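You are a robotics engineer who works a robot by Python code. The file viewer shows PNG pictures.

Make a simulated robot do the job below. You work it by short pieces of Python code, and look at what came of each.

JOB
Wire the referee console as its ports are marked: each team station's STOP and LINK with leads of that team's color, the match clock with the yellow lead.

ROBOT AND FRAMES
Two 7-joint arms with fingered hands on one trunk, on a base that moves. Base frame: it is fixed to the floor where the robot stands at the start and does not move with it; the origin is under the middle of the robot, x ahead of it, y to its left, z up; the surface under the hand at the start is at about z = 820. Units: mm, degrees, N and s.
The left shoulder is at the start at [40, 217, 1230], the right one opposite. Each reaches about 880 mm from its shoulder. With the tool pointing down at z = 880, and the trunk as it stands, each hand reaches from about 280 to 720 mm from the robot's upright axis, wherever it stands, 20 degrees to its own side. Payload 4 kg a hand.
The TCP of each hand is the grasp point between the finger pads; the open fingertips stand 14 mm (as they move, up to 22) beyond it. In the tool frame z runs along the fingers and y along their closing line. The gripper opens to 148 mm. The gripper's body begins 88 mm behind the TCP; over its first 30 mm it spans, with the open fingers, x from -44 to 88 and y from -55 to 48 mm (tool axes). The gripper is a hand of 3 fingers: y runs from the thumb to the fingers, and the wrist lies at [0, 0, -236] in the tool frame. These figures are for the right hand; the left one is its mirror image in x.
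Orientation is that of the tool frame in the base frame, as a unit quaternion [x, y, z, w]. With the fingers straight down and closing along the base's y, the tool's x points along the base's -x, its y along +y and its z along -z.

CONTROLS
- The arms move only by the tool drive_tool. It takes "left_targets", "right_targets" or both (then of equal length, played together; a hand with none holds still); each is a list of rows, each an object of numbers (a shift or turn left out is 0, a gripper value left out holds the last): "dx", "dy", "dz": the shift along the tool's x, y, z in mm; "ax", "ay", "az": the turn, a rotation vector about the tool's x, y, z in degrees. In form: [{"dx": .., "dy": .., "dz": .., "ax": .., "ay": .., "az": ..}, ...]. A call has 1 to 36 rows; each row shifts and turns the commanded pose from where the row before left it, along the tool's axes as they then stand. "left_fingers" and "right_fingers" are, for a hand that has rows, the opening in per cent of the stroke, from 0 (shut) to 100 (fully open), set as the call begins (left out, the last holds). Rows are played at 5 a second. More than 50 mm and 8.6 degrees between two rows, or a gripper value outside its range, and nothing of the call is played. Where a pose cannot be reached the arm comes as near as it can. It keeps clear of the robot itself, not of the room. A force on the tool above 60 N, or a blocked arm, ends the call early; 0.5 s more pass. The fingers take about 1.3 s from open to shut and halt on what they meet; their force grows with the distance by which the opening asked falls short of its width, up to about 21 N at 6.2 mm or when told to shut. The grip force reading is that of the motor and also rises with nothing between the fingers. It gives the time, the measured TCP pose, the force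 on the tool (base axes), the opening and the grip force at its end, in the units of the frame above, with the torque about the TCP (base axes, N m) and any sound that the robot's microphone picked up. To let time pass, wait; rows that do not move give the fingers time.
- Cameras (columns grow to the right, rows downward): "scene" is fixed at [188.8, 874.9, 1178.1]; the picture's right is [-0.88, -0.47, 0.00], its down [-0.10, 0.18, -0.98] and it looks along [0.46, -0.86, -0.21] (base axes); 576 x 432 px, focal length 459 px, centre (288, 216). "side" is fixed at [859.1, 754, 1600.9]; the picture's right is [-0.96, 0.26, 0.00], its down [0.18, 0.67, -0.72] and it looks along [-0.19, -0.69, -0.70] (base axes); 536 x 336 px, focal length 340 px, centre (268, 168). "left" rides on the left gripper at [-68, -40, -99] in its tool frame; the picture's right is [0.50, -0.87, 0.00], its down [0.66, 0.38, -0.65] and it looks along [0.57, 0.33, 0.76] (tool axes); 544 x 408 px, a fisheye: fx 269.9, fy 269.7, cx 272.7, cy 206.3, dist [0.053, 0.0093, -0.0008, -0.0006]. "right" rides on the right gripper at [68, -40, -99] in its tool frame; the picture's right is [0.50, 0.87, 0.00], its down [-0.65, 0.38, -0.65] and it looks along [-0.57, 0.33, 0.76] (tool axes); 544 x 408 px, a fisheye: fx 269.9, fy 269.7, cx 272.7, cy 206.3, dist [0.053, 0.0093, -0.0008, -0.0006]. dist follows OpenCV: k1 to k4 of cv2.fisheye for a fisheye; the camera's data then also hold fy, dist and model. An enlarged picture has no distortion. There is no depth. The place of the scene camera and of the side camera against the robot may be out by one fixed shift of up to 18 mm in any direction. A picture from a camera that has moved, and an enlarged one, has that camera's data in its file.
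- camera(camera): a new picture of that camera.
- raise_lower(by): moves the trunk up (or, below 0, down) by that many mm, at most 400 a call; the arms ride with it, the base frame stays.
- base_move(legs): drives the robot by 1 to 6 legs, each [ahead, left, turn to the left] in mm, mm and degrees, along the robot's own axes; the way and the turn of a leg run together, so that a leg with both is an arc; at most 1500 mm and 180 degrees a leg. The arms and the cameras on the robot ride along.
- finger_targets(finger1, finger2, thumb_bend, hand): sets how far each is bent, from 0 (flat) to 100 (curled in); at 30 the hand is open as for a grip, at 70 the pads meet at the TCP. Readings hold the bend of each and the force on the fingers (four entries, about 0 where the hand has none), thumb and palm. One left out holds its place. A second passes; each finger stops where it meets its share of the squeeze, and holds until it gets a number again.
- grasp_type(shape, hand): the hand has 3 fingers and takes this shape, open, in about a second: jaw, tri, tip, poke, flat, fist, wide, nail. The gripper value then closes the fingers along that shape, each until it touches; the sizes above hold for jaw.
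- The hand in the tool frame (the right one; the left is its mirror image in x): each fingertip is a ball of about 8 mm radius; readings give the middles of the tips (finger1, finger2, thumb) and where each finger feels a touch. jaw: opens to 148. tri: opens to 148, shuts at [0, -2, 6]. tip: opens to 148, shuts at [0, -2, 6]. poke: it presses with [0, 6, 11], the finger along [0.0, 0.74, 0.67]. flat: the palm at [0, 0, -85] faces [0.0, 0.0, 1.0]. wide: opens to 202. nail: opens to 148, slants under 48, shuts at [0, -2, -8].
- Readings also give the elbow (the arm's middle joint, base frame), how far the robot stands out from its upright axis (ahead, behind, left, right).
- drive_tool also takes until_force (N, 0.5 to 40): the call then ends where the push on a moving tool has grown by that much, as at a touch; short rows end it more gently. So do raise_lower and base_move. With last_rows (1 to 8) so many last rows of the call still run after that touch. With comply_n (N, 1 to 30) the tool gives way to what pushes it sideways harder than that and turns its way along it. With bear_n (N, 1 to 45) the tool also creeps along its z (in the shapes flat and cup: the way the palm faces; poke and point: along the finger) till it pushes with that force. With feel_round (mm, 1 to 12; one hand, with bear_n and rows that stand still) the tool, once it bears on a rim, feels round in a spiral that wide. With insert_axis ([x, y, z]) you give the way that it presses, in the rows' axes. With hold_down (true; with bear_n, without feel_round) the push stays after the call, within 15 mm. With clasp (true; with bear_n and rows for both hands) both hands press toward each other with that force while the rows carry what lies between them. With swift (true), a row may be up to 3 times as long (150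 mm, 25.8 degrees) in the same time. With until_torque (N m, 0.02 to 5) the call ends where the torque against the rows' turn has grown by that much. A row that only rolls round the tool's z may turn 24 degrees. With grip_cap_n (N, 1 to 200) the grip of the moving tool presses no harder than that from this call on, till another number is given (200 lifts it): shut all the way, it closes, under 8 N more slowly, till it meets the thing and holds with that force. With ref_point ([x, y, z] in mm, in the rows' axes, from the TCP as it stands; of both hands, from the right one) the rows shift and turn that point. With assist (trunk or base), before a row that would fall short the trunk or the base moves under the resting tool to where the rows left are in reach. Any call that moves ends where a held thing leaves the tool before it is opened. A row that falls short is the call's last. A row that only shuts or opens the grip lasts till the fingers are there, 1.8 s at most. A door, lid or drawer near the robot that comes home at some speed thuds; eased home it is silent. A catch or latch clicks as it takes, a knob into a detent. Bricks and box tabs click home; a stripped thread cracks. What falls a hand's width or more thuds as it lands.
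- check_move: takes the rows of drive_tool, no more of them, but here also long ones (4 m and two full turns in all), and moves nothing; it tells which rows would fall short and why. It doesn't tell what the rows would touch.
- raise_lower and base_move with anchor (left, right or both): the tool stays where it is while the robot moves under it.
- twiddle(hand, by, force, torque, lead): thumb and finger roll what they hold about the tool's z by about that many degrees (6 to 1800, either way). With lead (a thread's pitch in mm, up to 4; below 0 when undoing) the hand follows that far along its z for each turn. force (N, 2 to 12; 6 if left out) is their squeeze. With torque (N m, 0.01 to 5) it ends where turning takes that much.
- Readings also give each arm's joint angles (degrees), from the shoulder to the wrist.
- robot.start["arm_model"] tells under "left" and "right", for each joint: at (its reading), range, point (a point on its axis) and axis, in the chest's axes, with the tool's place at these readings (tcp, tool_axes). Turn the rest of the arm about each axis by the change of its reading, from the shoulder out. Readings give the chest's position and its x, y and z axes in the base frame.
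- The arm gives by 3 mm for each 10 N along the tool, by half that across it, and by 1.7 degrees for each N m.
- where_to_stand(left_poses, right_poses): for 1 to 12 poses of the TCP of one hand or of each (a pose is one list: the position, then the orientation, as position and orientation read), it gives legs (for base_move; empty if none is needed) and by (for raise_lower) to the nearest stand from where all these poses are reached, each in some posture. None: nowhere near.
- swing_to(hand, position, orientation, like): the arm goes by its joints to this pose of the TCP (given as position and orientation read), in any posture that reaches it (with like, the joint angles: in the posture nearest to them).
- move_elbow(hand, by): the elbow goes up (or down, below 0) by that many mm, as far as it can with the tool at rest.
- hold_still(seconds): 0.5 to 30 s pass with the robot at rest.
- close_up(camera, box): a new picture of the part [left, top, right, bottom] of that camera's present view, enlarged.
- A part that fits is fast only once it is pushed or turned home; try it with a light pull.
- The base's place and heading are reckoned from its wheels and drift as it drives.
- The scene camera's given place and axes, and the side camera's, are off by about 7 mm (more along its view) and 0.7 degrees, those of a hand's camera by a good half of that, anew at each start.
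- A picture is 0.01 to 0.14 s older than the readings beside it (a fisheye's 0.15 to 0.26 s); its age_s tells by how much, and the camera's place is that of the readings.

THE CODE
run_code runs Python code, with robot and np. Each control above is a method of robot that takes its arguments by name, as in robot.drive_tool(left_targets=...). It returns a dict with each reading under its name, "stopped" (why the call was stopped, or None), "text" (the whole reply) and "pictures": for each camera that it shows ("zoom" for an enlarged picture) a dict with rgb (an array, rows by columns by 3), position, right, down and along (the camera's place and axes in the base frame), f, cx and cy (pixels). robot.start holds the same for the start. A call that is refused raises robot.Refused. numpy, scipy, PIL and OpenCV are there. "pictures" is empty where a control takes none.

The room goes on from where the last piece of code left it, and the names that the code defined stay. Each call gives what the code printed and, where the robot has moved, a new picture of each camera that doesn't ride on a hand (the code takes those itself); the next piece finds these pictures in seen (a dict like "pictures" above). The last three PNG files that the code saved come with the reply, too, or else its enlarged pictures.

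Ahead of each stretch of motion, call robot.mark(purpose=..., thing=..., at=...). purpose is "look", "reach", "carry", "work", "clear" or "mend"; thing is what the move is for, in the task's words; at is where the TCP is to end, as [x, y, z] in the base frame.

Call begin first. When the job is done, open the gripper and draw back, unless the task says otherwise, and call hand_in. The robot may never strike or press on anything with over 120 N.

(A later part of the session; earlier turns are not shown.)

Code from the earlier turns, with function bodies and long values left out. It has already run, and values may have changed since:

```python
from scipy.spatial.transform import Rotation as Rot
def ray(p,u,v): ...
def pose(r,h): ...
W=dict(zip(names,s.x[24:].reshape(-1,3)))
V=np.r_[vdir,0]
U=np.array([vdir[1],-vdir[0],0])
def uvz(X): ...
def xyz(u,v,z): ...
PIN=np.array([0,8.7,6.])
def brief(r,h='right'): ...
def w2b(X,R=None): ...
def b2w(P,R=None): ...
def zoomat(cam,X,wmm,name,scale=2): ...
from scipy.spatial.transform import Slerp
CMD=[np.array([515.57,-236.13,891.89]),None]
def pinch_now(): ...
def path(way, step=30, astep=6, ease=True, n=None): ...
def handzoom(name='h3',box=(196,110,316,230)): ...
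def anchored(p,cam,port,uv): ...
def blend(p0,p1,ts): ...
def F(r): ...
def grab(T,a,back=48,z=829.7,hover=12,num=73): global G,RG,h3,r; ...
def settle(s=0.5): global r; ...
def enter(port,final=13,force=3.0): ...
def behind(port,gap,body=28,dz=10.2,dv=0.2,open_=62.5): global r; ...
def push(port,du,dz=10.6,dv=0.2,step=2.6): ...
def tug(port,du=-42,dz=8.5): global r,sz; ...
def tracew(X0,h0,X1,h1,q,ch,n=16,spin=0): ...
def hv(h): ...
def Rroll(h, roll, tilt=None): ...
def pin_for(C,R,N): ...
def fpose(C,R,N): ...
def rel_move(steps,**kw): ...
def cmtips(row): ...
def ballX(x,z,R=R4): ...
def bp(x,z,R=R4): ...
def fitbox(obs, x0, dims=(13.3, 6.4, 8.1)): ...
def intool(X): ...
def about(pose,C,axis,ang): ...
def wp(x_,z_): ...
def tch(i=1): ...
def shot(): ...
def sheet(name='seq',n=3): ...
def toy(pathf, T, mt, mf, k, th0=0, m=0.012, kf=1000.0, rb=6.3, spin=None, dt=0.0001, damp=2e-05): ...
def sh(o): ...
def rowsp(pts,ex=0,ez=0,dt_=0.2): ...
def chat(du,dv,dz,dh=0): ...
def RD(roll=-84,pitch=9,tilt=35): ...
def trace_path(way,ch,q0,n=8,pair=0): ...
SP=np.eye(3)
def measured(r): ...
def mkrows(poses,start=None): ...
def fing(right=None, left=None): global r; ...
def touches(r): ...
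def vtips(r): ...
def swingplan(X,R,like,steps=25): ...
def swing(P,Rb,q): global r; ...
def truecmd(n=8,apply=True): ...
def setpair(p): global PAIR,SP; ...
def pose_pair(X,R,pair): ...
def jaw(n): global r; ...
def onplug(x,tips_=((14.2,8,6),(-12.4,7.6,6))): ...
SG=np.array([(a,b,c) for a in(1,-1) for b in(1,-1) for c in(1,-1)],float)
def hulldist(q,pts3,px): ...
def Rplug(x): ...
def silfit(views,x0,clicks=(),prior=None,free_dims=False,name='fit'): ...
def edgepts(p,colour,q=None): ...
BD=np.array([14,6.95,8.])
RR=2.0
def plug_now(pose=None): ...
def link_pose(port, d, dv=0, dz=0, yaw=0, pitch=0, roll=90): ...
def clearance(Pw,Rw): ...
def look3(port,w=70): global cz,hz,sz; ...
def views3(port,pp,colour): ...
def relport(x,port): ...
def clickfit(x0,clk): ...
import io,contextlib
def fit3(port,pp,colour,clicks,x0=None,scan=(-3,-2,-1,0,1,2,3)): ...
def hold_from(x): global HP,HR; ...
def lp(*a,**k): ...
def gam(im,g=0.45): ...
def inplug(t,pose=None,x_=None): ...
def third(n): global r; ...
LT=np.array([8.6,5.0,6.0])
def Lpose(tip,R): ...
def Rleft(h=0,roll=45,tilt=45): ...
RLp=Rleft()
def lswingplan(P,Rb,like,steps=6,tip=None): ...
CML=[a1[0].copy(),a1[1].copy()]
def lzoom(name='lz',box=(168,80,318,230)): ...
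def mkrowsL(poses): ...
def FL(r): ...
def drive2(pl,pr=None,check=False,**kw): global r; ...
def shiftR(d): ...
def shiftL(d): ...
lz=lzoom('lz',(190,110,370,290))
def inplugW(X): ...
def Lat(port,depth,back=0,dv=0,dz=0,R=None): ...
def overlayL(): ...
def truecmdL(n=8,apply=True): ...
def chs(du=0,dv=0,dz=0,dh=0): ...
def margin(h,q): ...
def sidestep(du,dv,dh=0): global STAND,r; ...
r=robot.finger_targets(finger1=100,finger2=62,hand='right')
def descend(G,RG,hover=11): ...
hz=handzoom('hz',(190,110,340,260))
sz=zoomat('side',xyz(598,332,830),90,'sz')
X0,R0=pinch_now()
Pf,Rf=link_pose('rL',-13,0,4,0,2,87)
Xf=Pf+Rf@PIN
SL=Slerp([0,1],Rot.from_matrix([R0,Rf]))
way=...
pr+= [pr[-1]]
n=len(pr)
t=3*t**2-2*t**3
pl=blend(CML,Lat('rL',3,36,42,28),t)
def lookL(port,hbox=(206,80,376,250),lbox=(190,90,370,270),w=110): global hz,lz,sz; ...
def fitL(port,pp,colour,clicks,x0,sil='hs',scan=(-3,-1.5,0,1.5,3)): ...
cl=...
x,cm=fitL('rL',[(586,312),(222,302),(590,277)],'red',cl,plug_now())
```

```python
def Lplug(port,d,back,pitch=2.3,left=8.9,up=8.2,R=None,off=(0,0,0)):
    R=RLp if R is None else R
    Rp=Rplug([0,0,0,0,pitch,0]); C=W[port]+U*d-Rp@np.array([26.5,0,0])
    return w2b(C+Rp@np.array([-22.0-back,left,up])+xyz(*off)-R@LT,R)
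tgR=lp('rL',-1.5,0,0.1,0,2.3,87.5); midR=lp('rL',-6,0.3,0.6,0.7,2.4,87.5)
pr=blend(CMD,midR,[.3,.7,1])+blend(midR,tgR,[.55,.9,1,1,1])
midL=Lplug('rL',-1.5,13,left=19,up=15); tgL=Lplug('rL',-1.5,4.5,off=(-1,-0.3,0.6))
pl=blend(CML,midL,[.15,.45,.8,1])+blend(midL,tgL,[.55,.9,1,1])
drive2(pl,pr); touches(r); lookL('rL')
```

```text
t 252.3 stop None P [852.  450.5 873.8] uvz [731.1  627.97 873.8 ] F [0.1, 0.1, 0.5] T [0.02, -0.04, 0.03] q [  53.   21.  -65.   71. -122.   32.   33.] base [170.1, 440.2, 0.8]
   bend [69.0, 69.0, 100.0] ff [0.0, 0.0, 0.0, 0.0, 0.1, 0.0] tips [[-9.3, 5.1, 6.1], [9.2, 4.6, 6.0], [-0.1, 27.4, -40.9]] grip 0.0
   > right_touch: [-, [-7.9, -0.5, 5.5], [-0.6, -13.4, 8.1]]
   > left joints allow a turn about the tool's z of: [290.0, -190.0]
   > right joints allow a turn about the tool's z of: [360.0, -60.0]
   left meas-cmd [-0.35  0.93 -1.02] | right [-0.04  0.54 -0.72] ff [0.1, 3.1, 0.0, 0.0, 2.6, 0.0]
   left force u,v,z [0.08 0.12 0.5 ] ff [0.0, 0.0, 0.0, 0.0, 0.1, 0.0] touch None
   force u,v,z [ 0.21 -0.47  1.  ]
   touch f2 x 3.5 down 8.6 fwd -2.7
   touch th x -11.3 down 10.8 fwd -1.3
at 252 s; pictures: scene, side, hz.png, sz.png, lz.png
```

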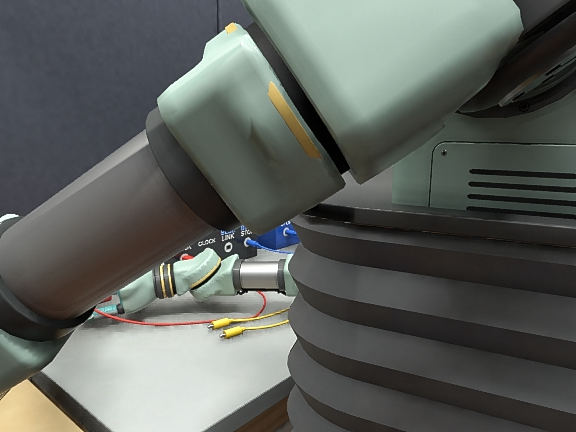

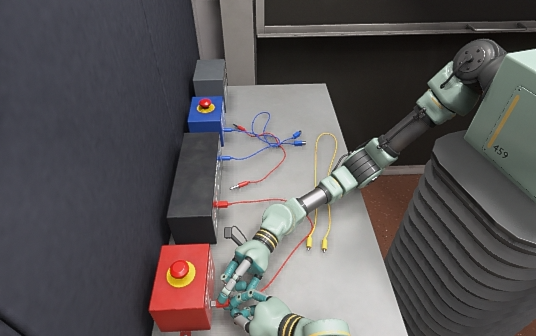

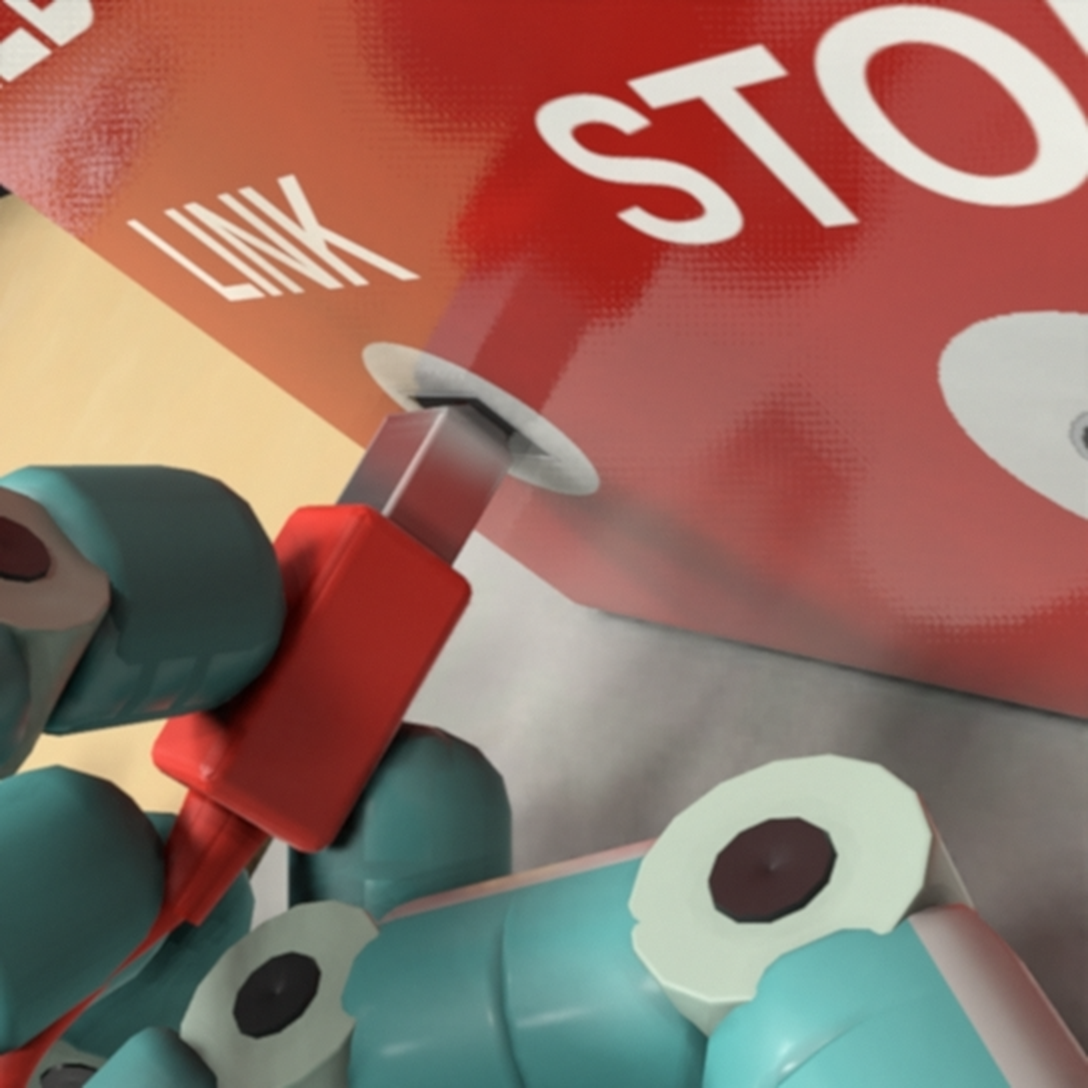

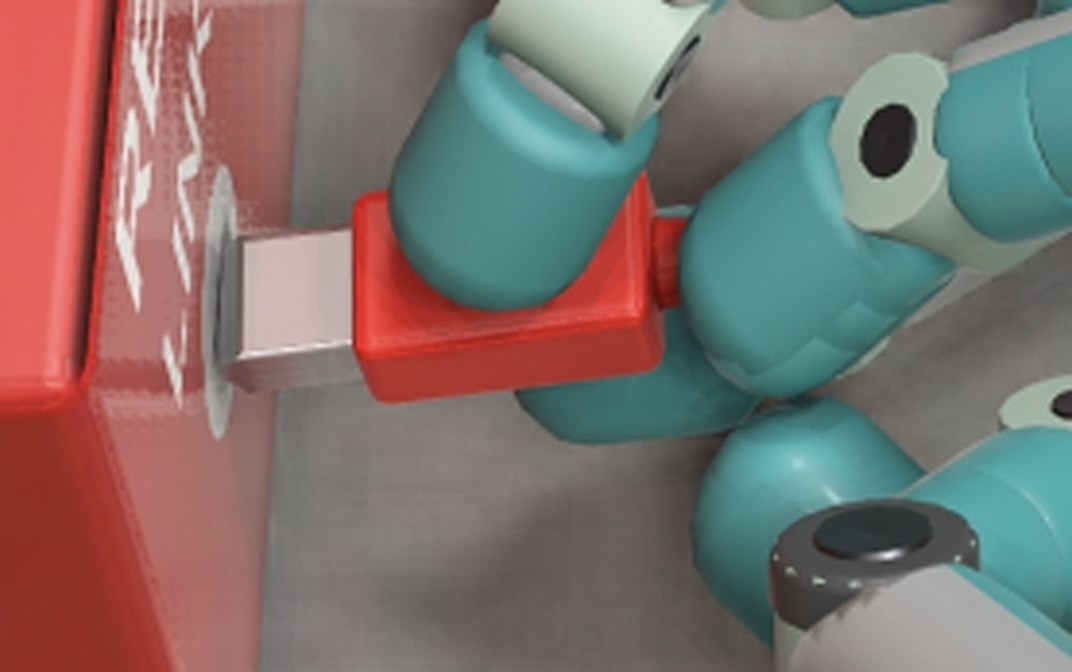

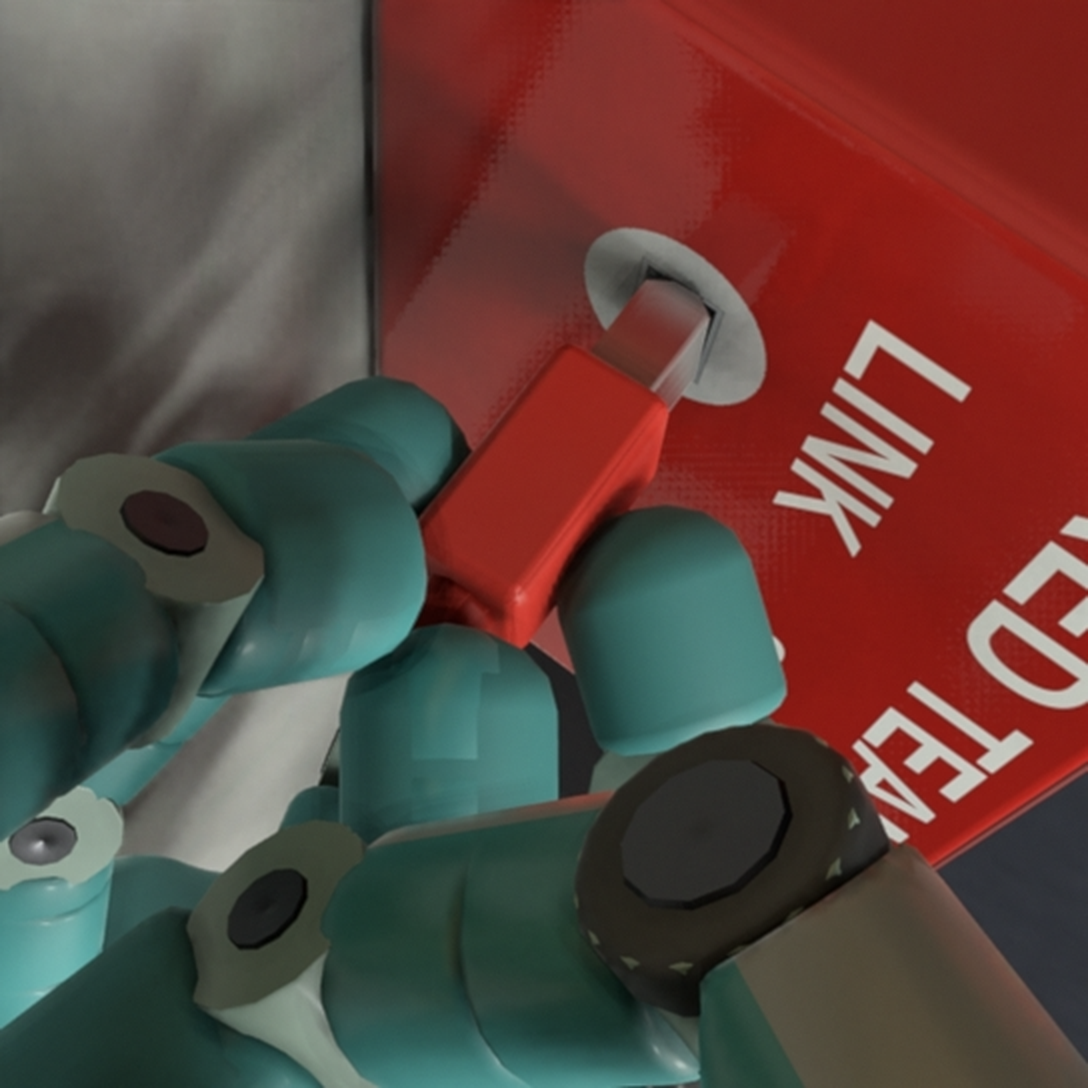

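```python
cl=[('h',(24.6,4,6),(444,407)),('h',(24.6,4,-6),(388,417)),('h',(24.6,-4,6),(510,456)),('h',(14,4,6),(383,513)),('h',(14,-4,6),(451,564)),
    ('s',(24.6,4,6),(245,238)),('s',(24.6,4,-6),(243,356)),('s',(14,4,-6),(355,342)),('s',(24.6,-4,-6),(250,391)),
    ('l',(24.6,4,-6),(709,314)),('l',(24.6,-4,-6),(646,280)),('l',(14,4,-6),(651,389)),('l',(14,-4,-6),(592,351))]
x,cm=fitL('rL',[(476,423),(222,302),(673.5,320)],'red',cl,plug_now())
hold_from(x); print([inplug(t).round(1).tolist() for t in vtips(r)], 'nz',HR[2,1]); print(clearance(*b2w(*measured(r))))
Pl,Rl=b2w(*pose(r,'left')); print('left ball in plug',inplugW(Pl+Rl@LT).round(1),'by cmd',inplugW(b2w(*CML)[0]+b2w(*CML)[1]@LT).round(1))
```

```text
right port residual [ 0.24 -0.19 -0.24]
   side port residual [ 0.06 -0.27  0.13]
   left port residual [0.25 0.02 0.61]
[(-3, 0.0), (-1.5, 0.5), (0, 1.9), (1.5, 3.2), (3, 4.4)]
centre [758.3 591.2 866.4] head 3.8 pitch 1.7 roll 88.7 sd [0.  0.  0.  0.2 0.2 0.6] n [95, 125] rms 0.62 
   tip - port uvz [-0.67  2.    1.14]
   plug in hand: x -3.3 down 2.3 fwd 5.7 ypr [15.7  6.8 -6.6]
[[-48.3, -32.8, 6.7], [-6.7, -2.3, -11.8], [-2.3, -1.9, 13.4]] nz -0.06866885595595405
{'PIP': 6.4, 'DIP': 14.4, 'MCP': 15.6, 'palm': 8.1, 'wrist': 12.2}
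left ball in plug [-28.   11.1   7.1] by cmd [-27.7  10.2   8.2]
at 252 s; pictures: fit.png
```

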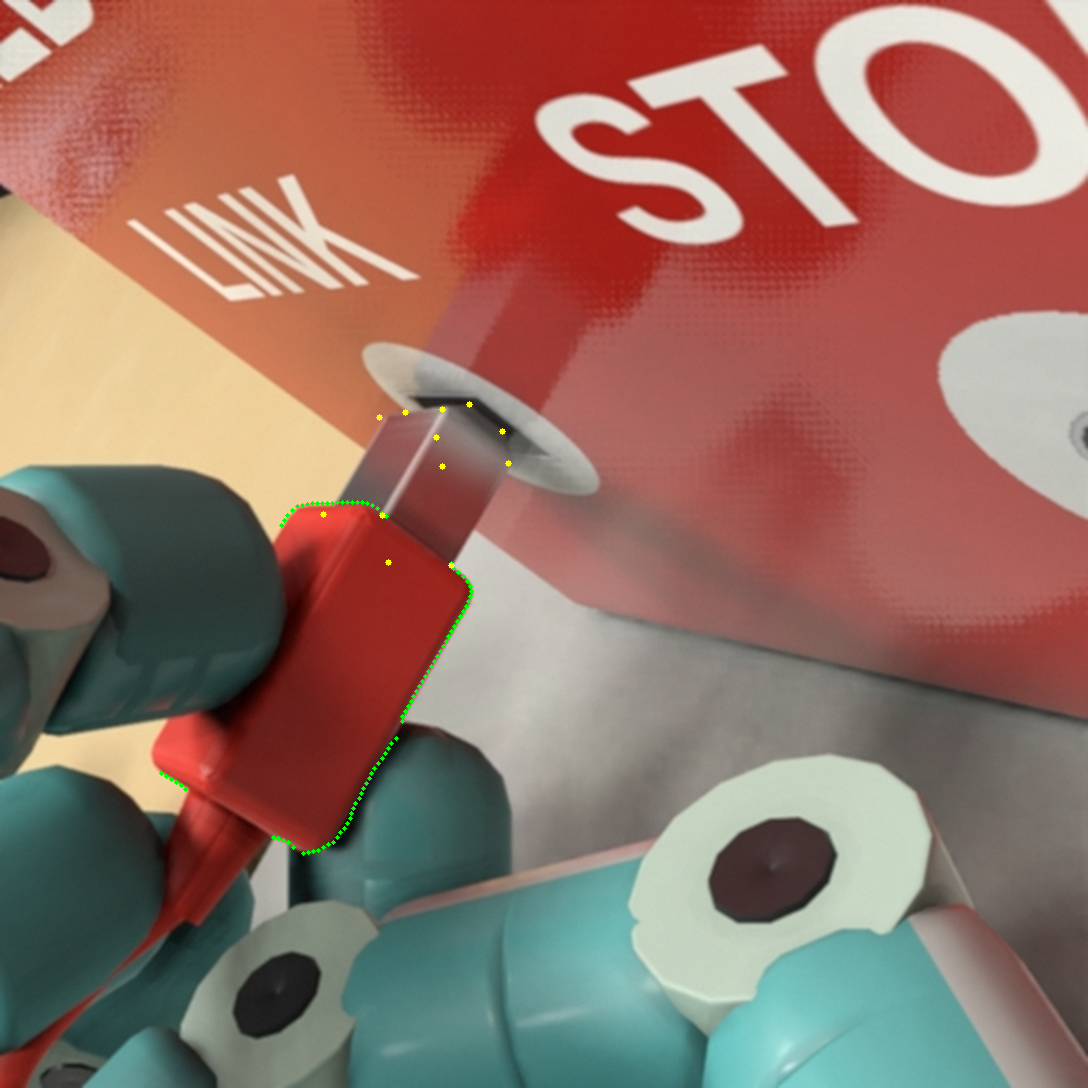

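```python
robot.mark(purpose='work',thing='red LINK plug into the red station LINK port',at=list(map(float,shiftR(U*12)[0])))
Rr_=[(-0.4,-1.4,-0.7),(-0.4,-2.0,-1.0),(0.4,-2.1,-1.0),(1.6,-2.1,-1.0),(2.8,-1.8,-1.0),(3.6,-0.9,-1.0),(3.8,-0.2,-1.0),(3.8,-0.2,-1.0),(3.8,-0.2,-1.0)]
L=[(0,0,0),(0.3,0,0),(1.2,0,0),(2.8,-0.2,0),(4.6,-0.6,0),(6.2,-1.0,0),(7.2,-1.2,0),(7.2,-1.2,0),(7.2,-1.2,0)]
drive2([shiftL(xyz(*d)) for d in L],[shiftR(xyz(*d)) for d in Rr_]); touches(r); lookL('rL')
```

```text
t 254.7 stop None P [858.6 445.9 873.7] uvz [738.56 624.94 873.7 ] F [-1.7, 2.3, 0.8] T [-0.03, 0.04, -0.02] q [  53.   20.  -65.   69. -120.   32.   31.] base [170.1, 440.2, 0.8]
   bend [69.0, 69.0, 100.0] ff [0.0, 2.0, 0.0, 0.0, 0.0, 0.0] tips [[-9.3, 5.1, 6.1], [9.5, 5.0, 4.9], [-0.1, 27.4, -40.9]] grip 0.6
   > left_touch: [-, [10.4, 5.4, 12.0], -]
   > right_touch: [-, [-8.1, -0.3, 5.8], [-1.0, -13.0, 7.8]]
   > left joints allow a turn about the tool's z of: [300.0, -190.0]
   > right joints allow a turn about the tool's z of: [360.0, -60.0]
   left meas-cmd [-0.09 -0.89 -1.12] | right [-1.11 -0.38  0.2 ] ff [0.1, 3.0, 0.0, 0.1, 2.8, 0.0]
   left force u,v,z [-1.66  0.6   0.17] ff [0.0, 2.0, 0.0, 0.0, 0.0, 0.0] touch [None, [10.4, 5.4, 12.0], None]
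   force u,v,z [-0.33 -1.37 -0.37]
   touch f2 x 3.8 down 8.9 fwd -2.5
   touch th x -10.8 down 10.6 fwd -1.6
at 255 s; pictures: scene, side, hz.png, sz.png, lz.png
```

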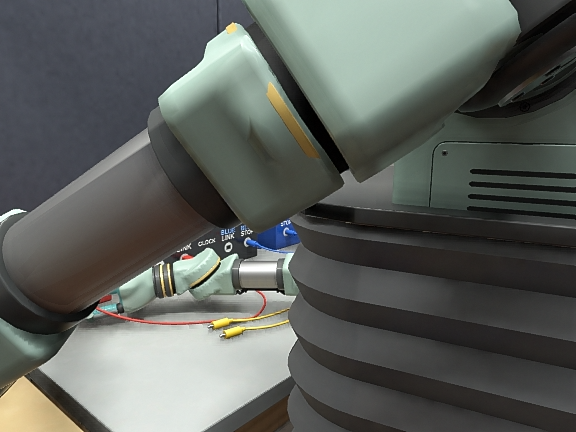

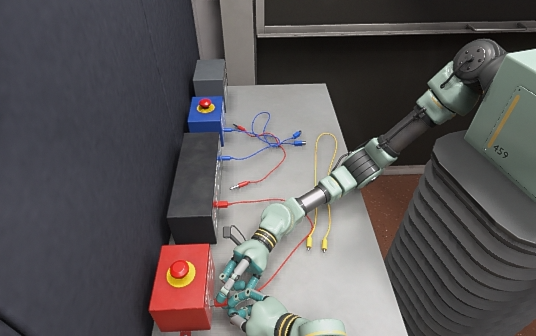

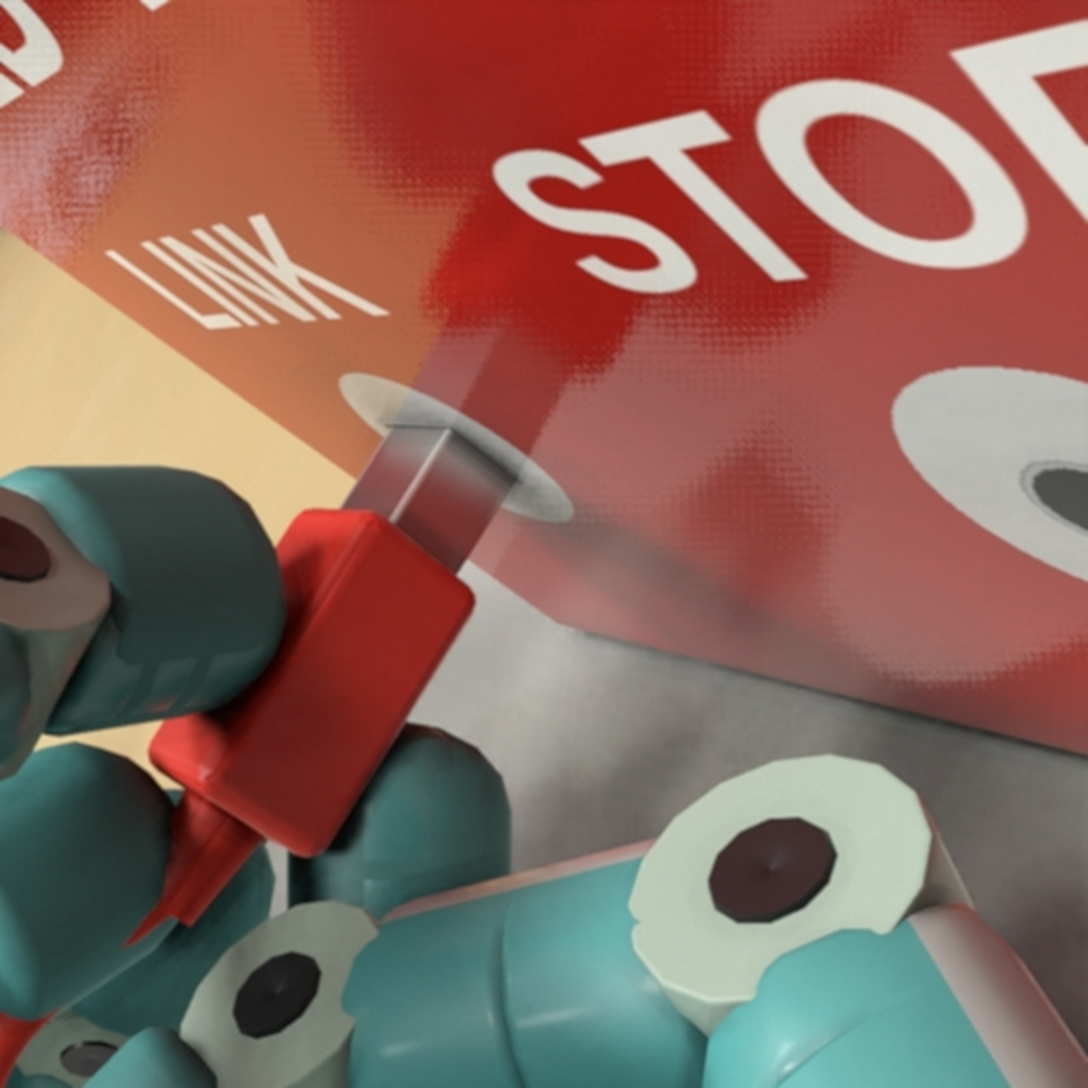

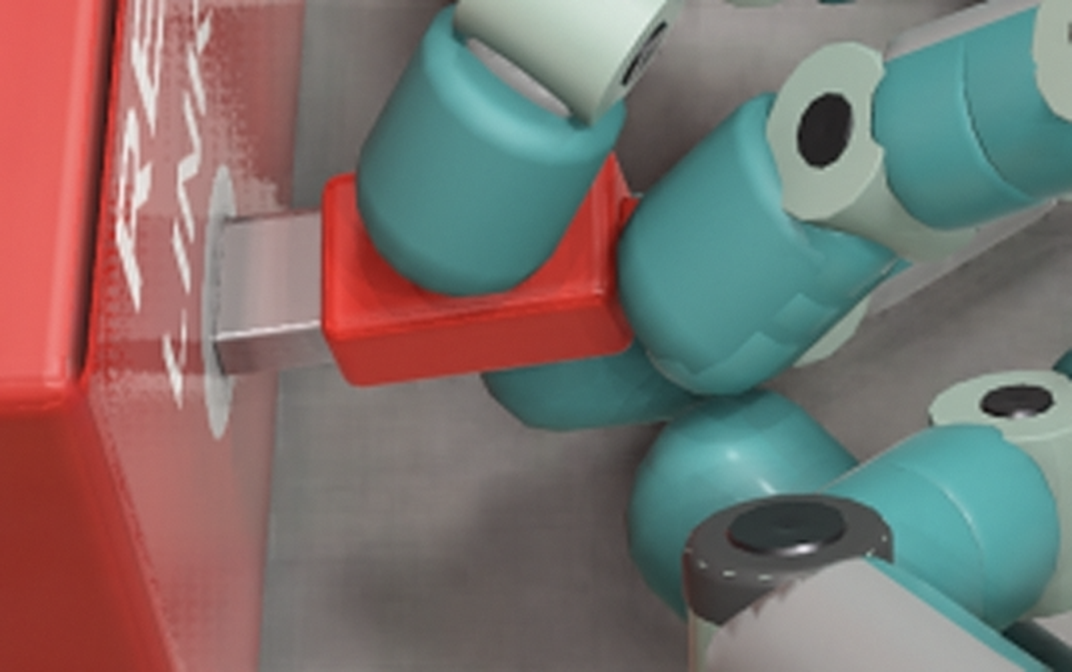

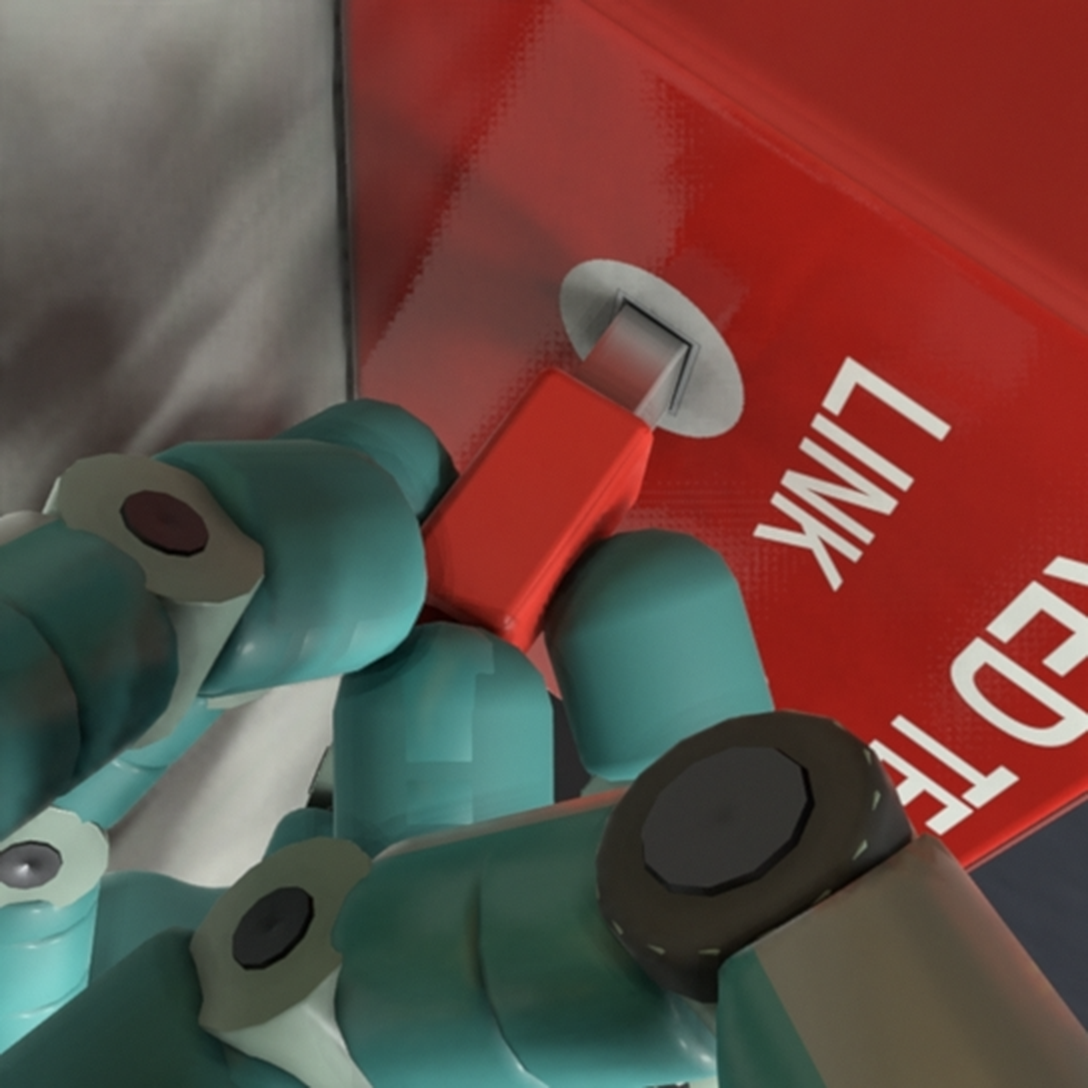

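```python
cl=[('h',(14,4,6),(391,521)),('h',(14,-4,6),(457,573)),('s',(14,4,-6),(324,322)),('l',(14,4,-6),(635,413)),('l',(14,-4,-6),(576,375))]
x,cm=fitL('rL',[(451,453),(222,302),(650,351)],'red',cl,plug_now(),scan=(-2,))
hold_from(x); print([inplug(t).round(1).tolist() for t in vtips(r)])
def leftinfo():
    Pl,Rl=b2w(*pose(r,'left')); t=np.array(r['left_fingertips'][1]); print('left ball in plug',inplugW(Pl+Rl@t).round(1),'by cmd',inplugW(b2w(*CML)[0]+b2w(*CML)[1]@LT).round(1))
    if r.get('left_touch') and r['left_touch'][1] is not None: print('  touch',inplugW(Pl+Rl@np.array(r['left_touch'][1])).round(1))
leftinfo()
```

```text
right port residual [ 0.23 -0.16 -0.2 ]
   side port residual [ 0.06 -0.27  0.13]
   left port residual [-0.18 -0.56  1.87]
[(-2, 0.0)]
centre [761.2 589.3 866.4] head 3.3 pitch 3.6 roll 90.1 sd [0.  0.  0.  0.2 0.2 0.7] n [90, 115] rms 0.56 
   tip - port uvz [ 2.25 -0.06  0.29]
   plug in hand: x -4.2 down 0.7 fwd 4.6 ypr [13.8  6.2 -5.4]
[[-47.2, -31.7, 4.2], [-5.2, -0.8, -13.0], [-1.7, -0.3, 12.3]]
left ball in plug [-24.7   9.4   7.5] by cmd [-23.7  10.3   7.5]
  touch [-20.1   4.7   4.6]
at 255 s; pictures: fit.png
```

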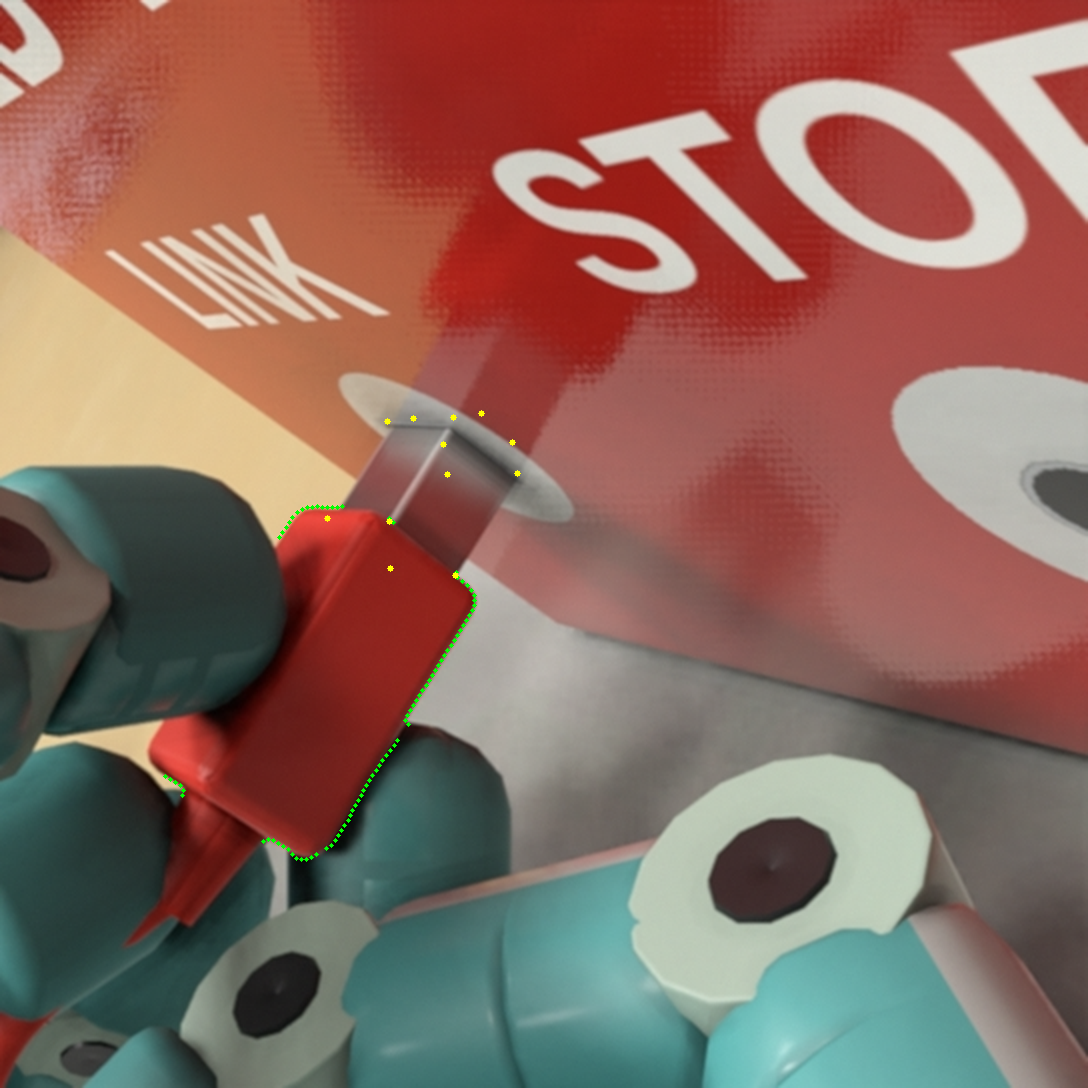

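```python
L=[(0,1.2,-0.2),(0.6,2.2,-0.5),(2.2,2.5,-0.7),(4.2,2.7,-0.8),(6.2,2.9,-0.9),(8,3.1,-1.0),(9,3.2,-1.1),(9,3.2,-1.1),(9,3.2,-1.1)]
Rr_=[(0,0.4,-0.3),(0,0.8,-0.6),(0.5,0.8,-0.7),(1.4,0.8,-0.7),(2.7,0.8,-0.8),(4.2,0.8,-0.8),(5.2,0.8,-0.9),(5.2,0.8,-0.9),(5.2,0.8,-0.9)]
drive2([shiftL(xyz(*d)) for d in L],[shiftR(xyz(*d)) for d in Rr_]); touches(r); lookL('rL')
```

```text
t 257.2 stop None P [867.2 449.5 875.1] uvz [746.15 630.36 875.1 ] F [-1.4, 1.4, -0.4] T [0.03, 0.04, 0.01] q [  54.   19.  -65.   66. -116.   32.   26.] base [170.1, 440.2, 0.8]
   bend [69.0, 66.0, 100.0] ff [0.0, 0.0, 0.0, 0.0, 0.1, 0.0] tips [[-9.3, 5.1, 6.1], [15.8, 0.8, 6.5], [0.3, 27.7, -40.1]] grip 0.1
   > left_touch: [-, [17.6, -3.7, 15.3], -]
   > right_touch: [-, [-6.5, 0.4, 6.6], [-3.6, -17.0, 7.8]]
   > left joints allow a turn about the tool's z of: [210.0, -190.0]
   > right joints allow a turn about the tool's z of: [360.0, -60.0]
   left meas-cmd [-1.5   1.32  1.38] | right [-1.37  1.34 -0.29] ff [0.1, 2.8, 0.0, 0.1, 5.5, 0.1]
   left force u,v,z [-8.34  1.43  0.36] ff [0.0, 0.0, 0.0, 0.0, 0.1, 0.0] touch [None, [17.6, -3.7, 15.3], None]
   force u,v,z [ 0.86 -0.06  0.49]
   touch f2 x 3.6 down 8.5 fwd -0.7
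   touch th x -12.9 down 13.1 fwd -5.0
at 257 s; pictures: scene, side, hz.png, sz.png, lz.png
```

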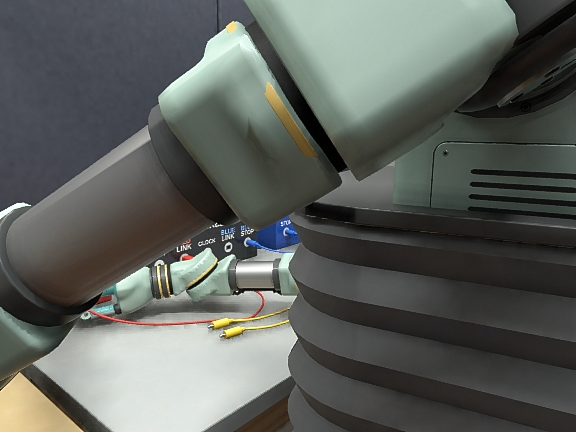

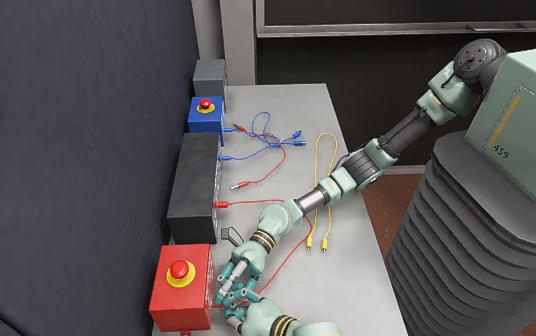

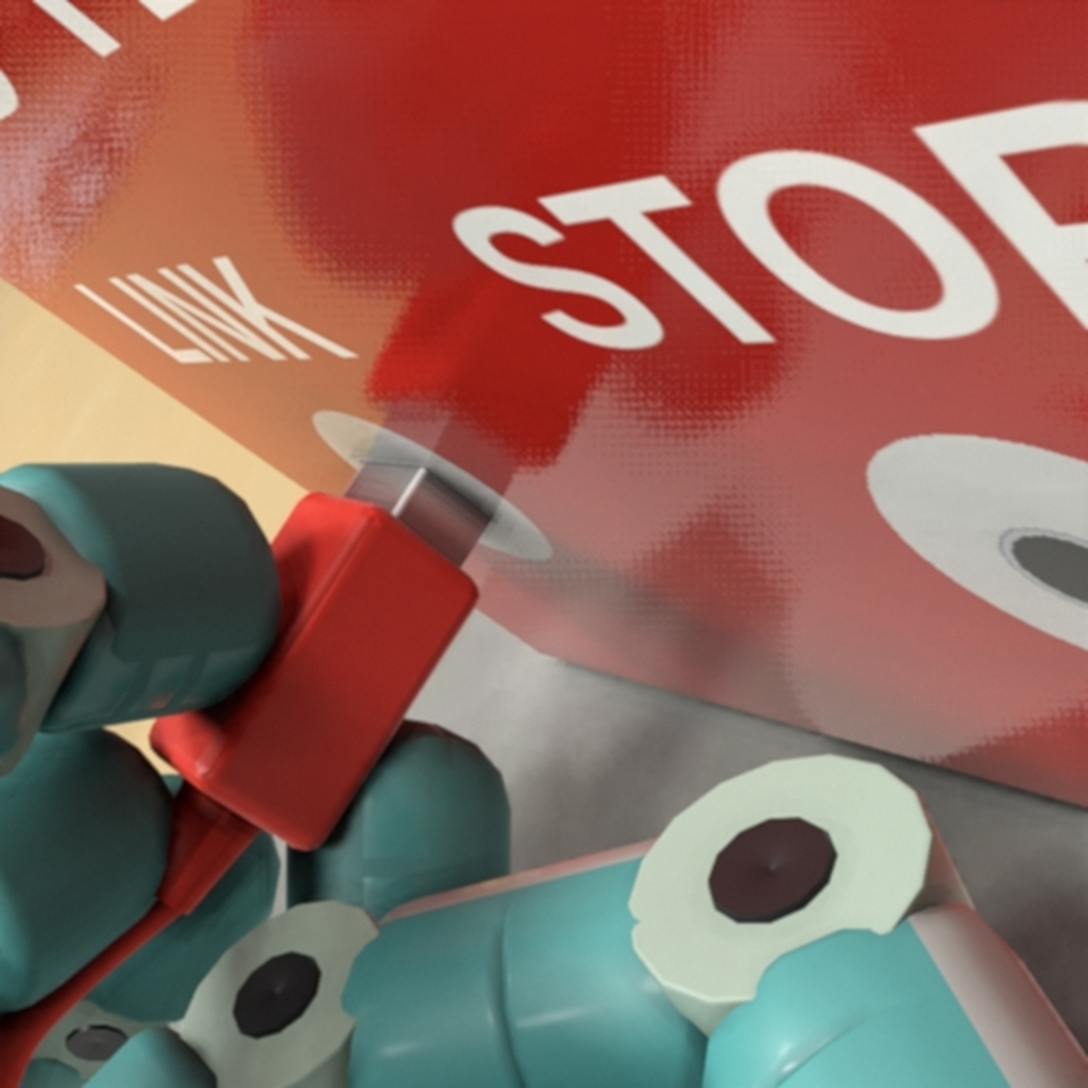

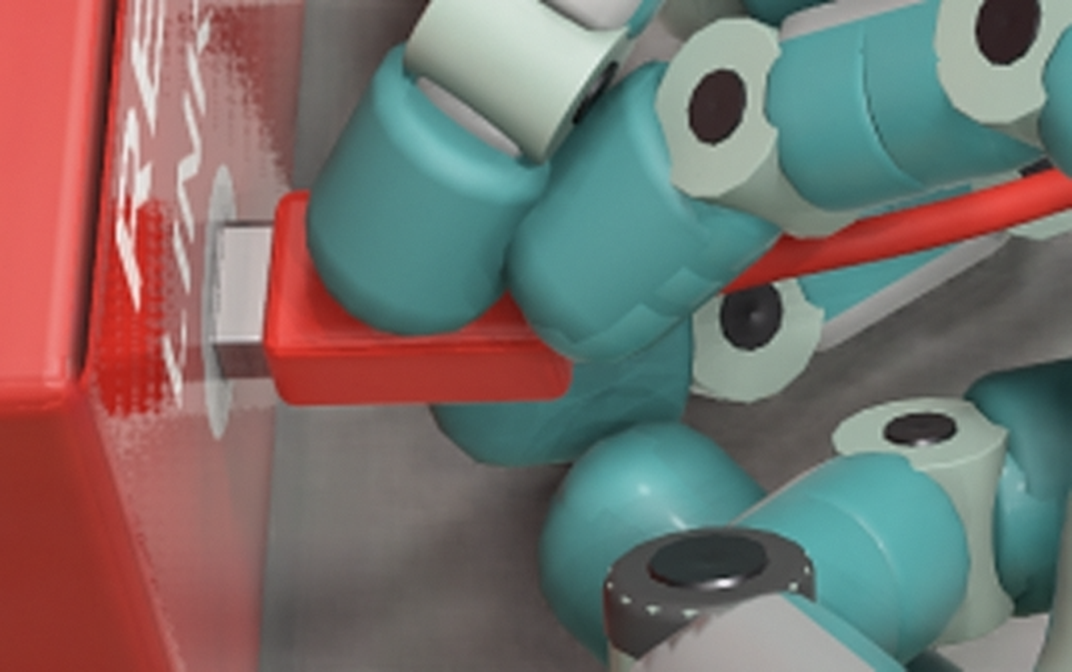

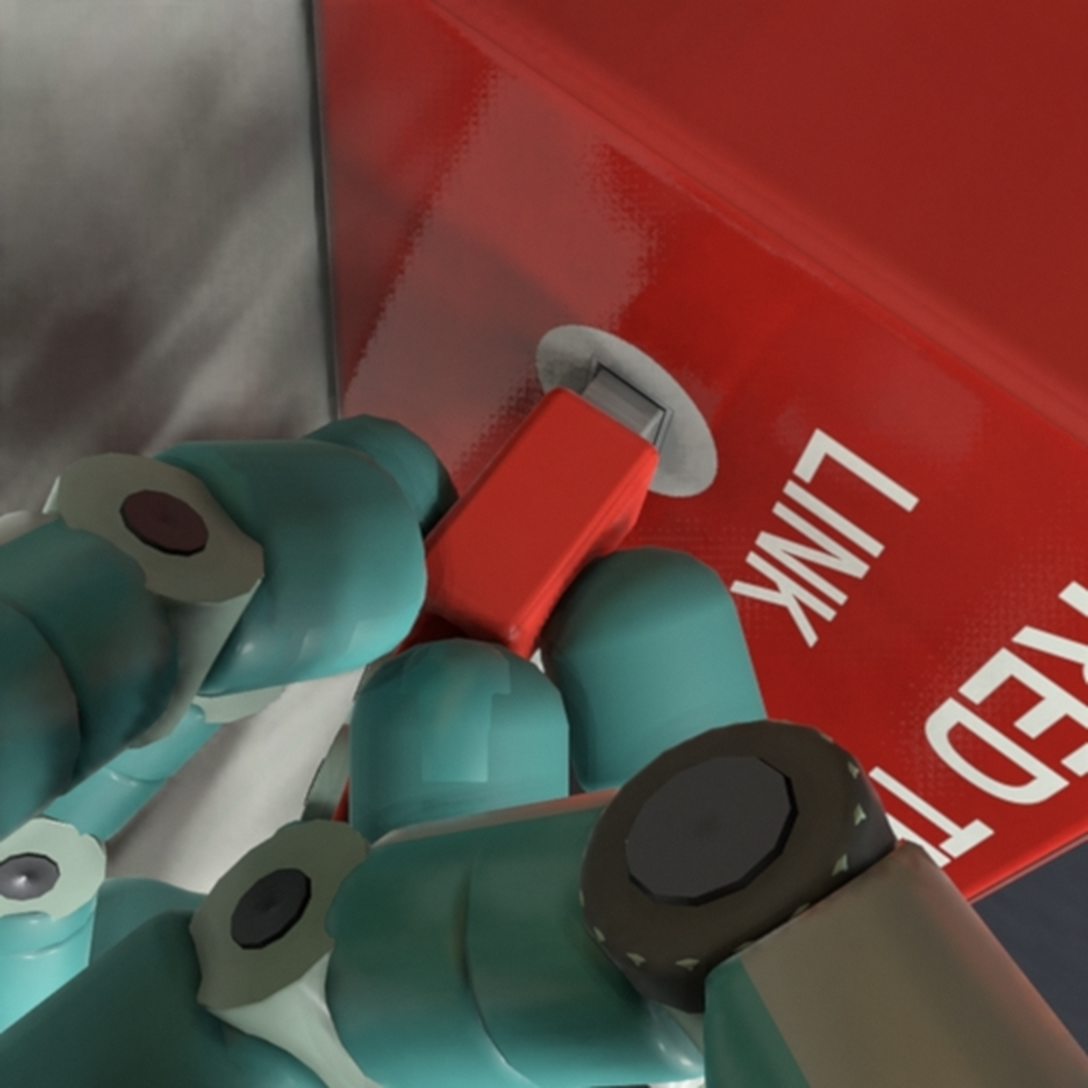

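```python
c=robot.camera(camera='side'); print(c['text'][:1500]); lookL('rL')
```

```text
taken
at 257 s; pictures: hz.png, sz.png, lz.png
```

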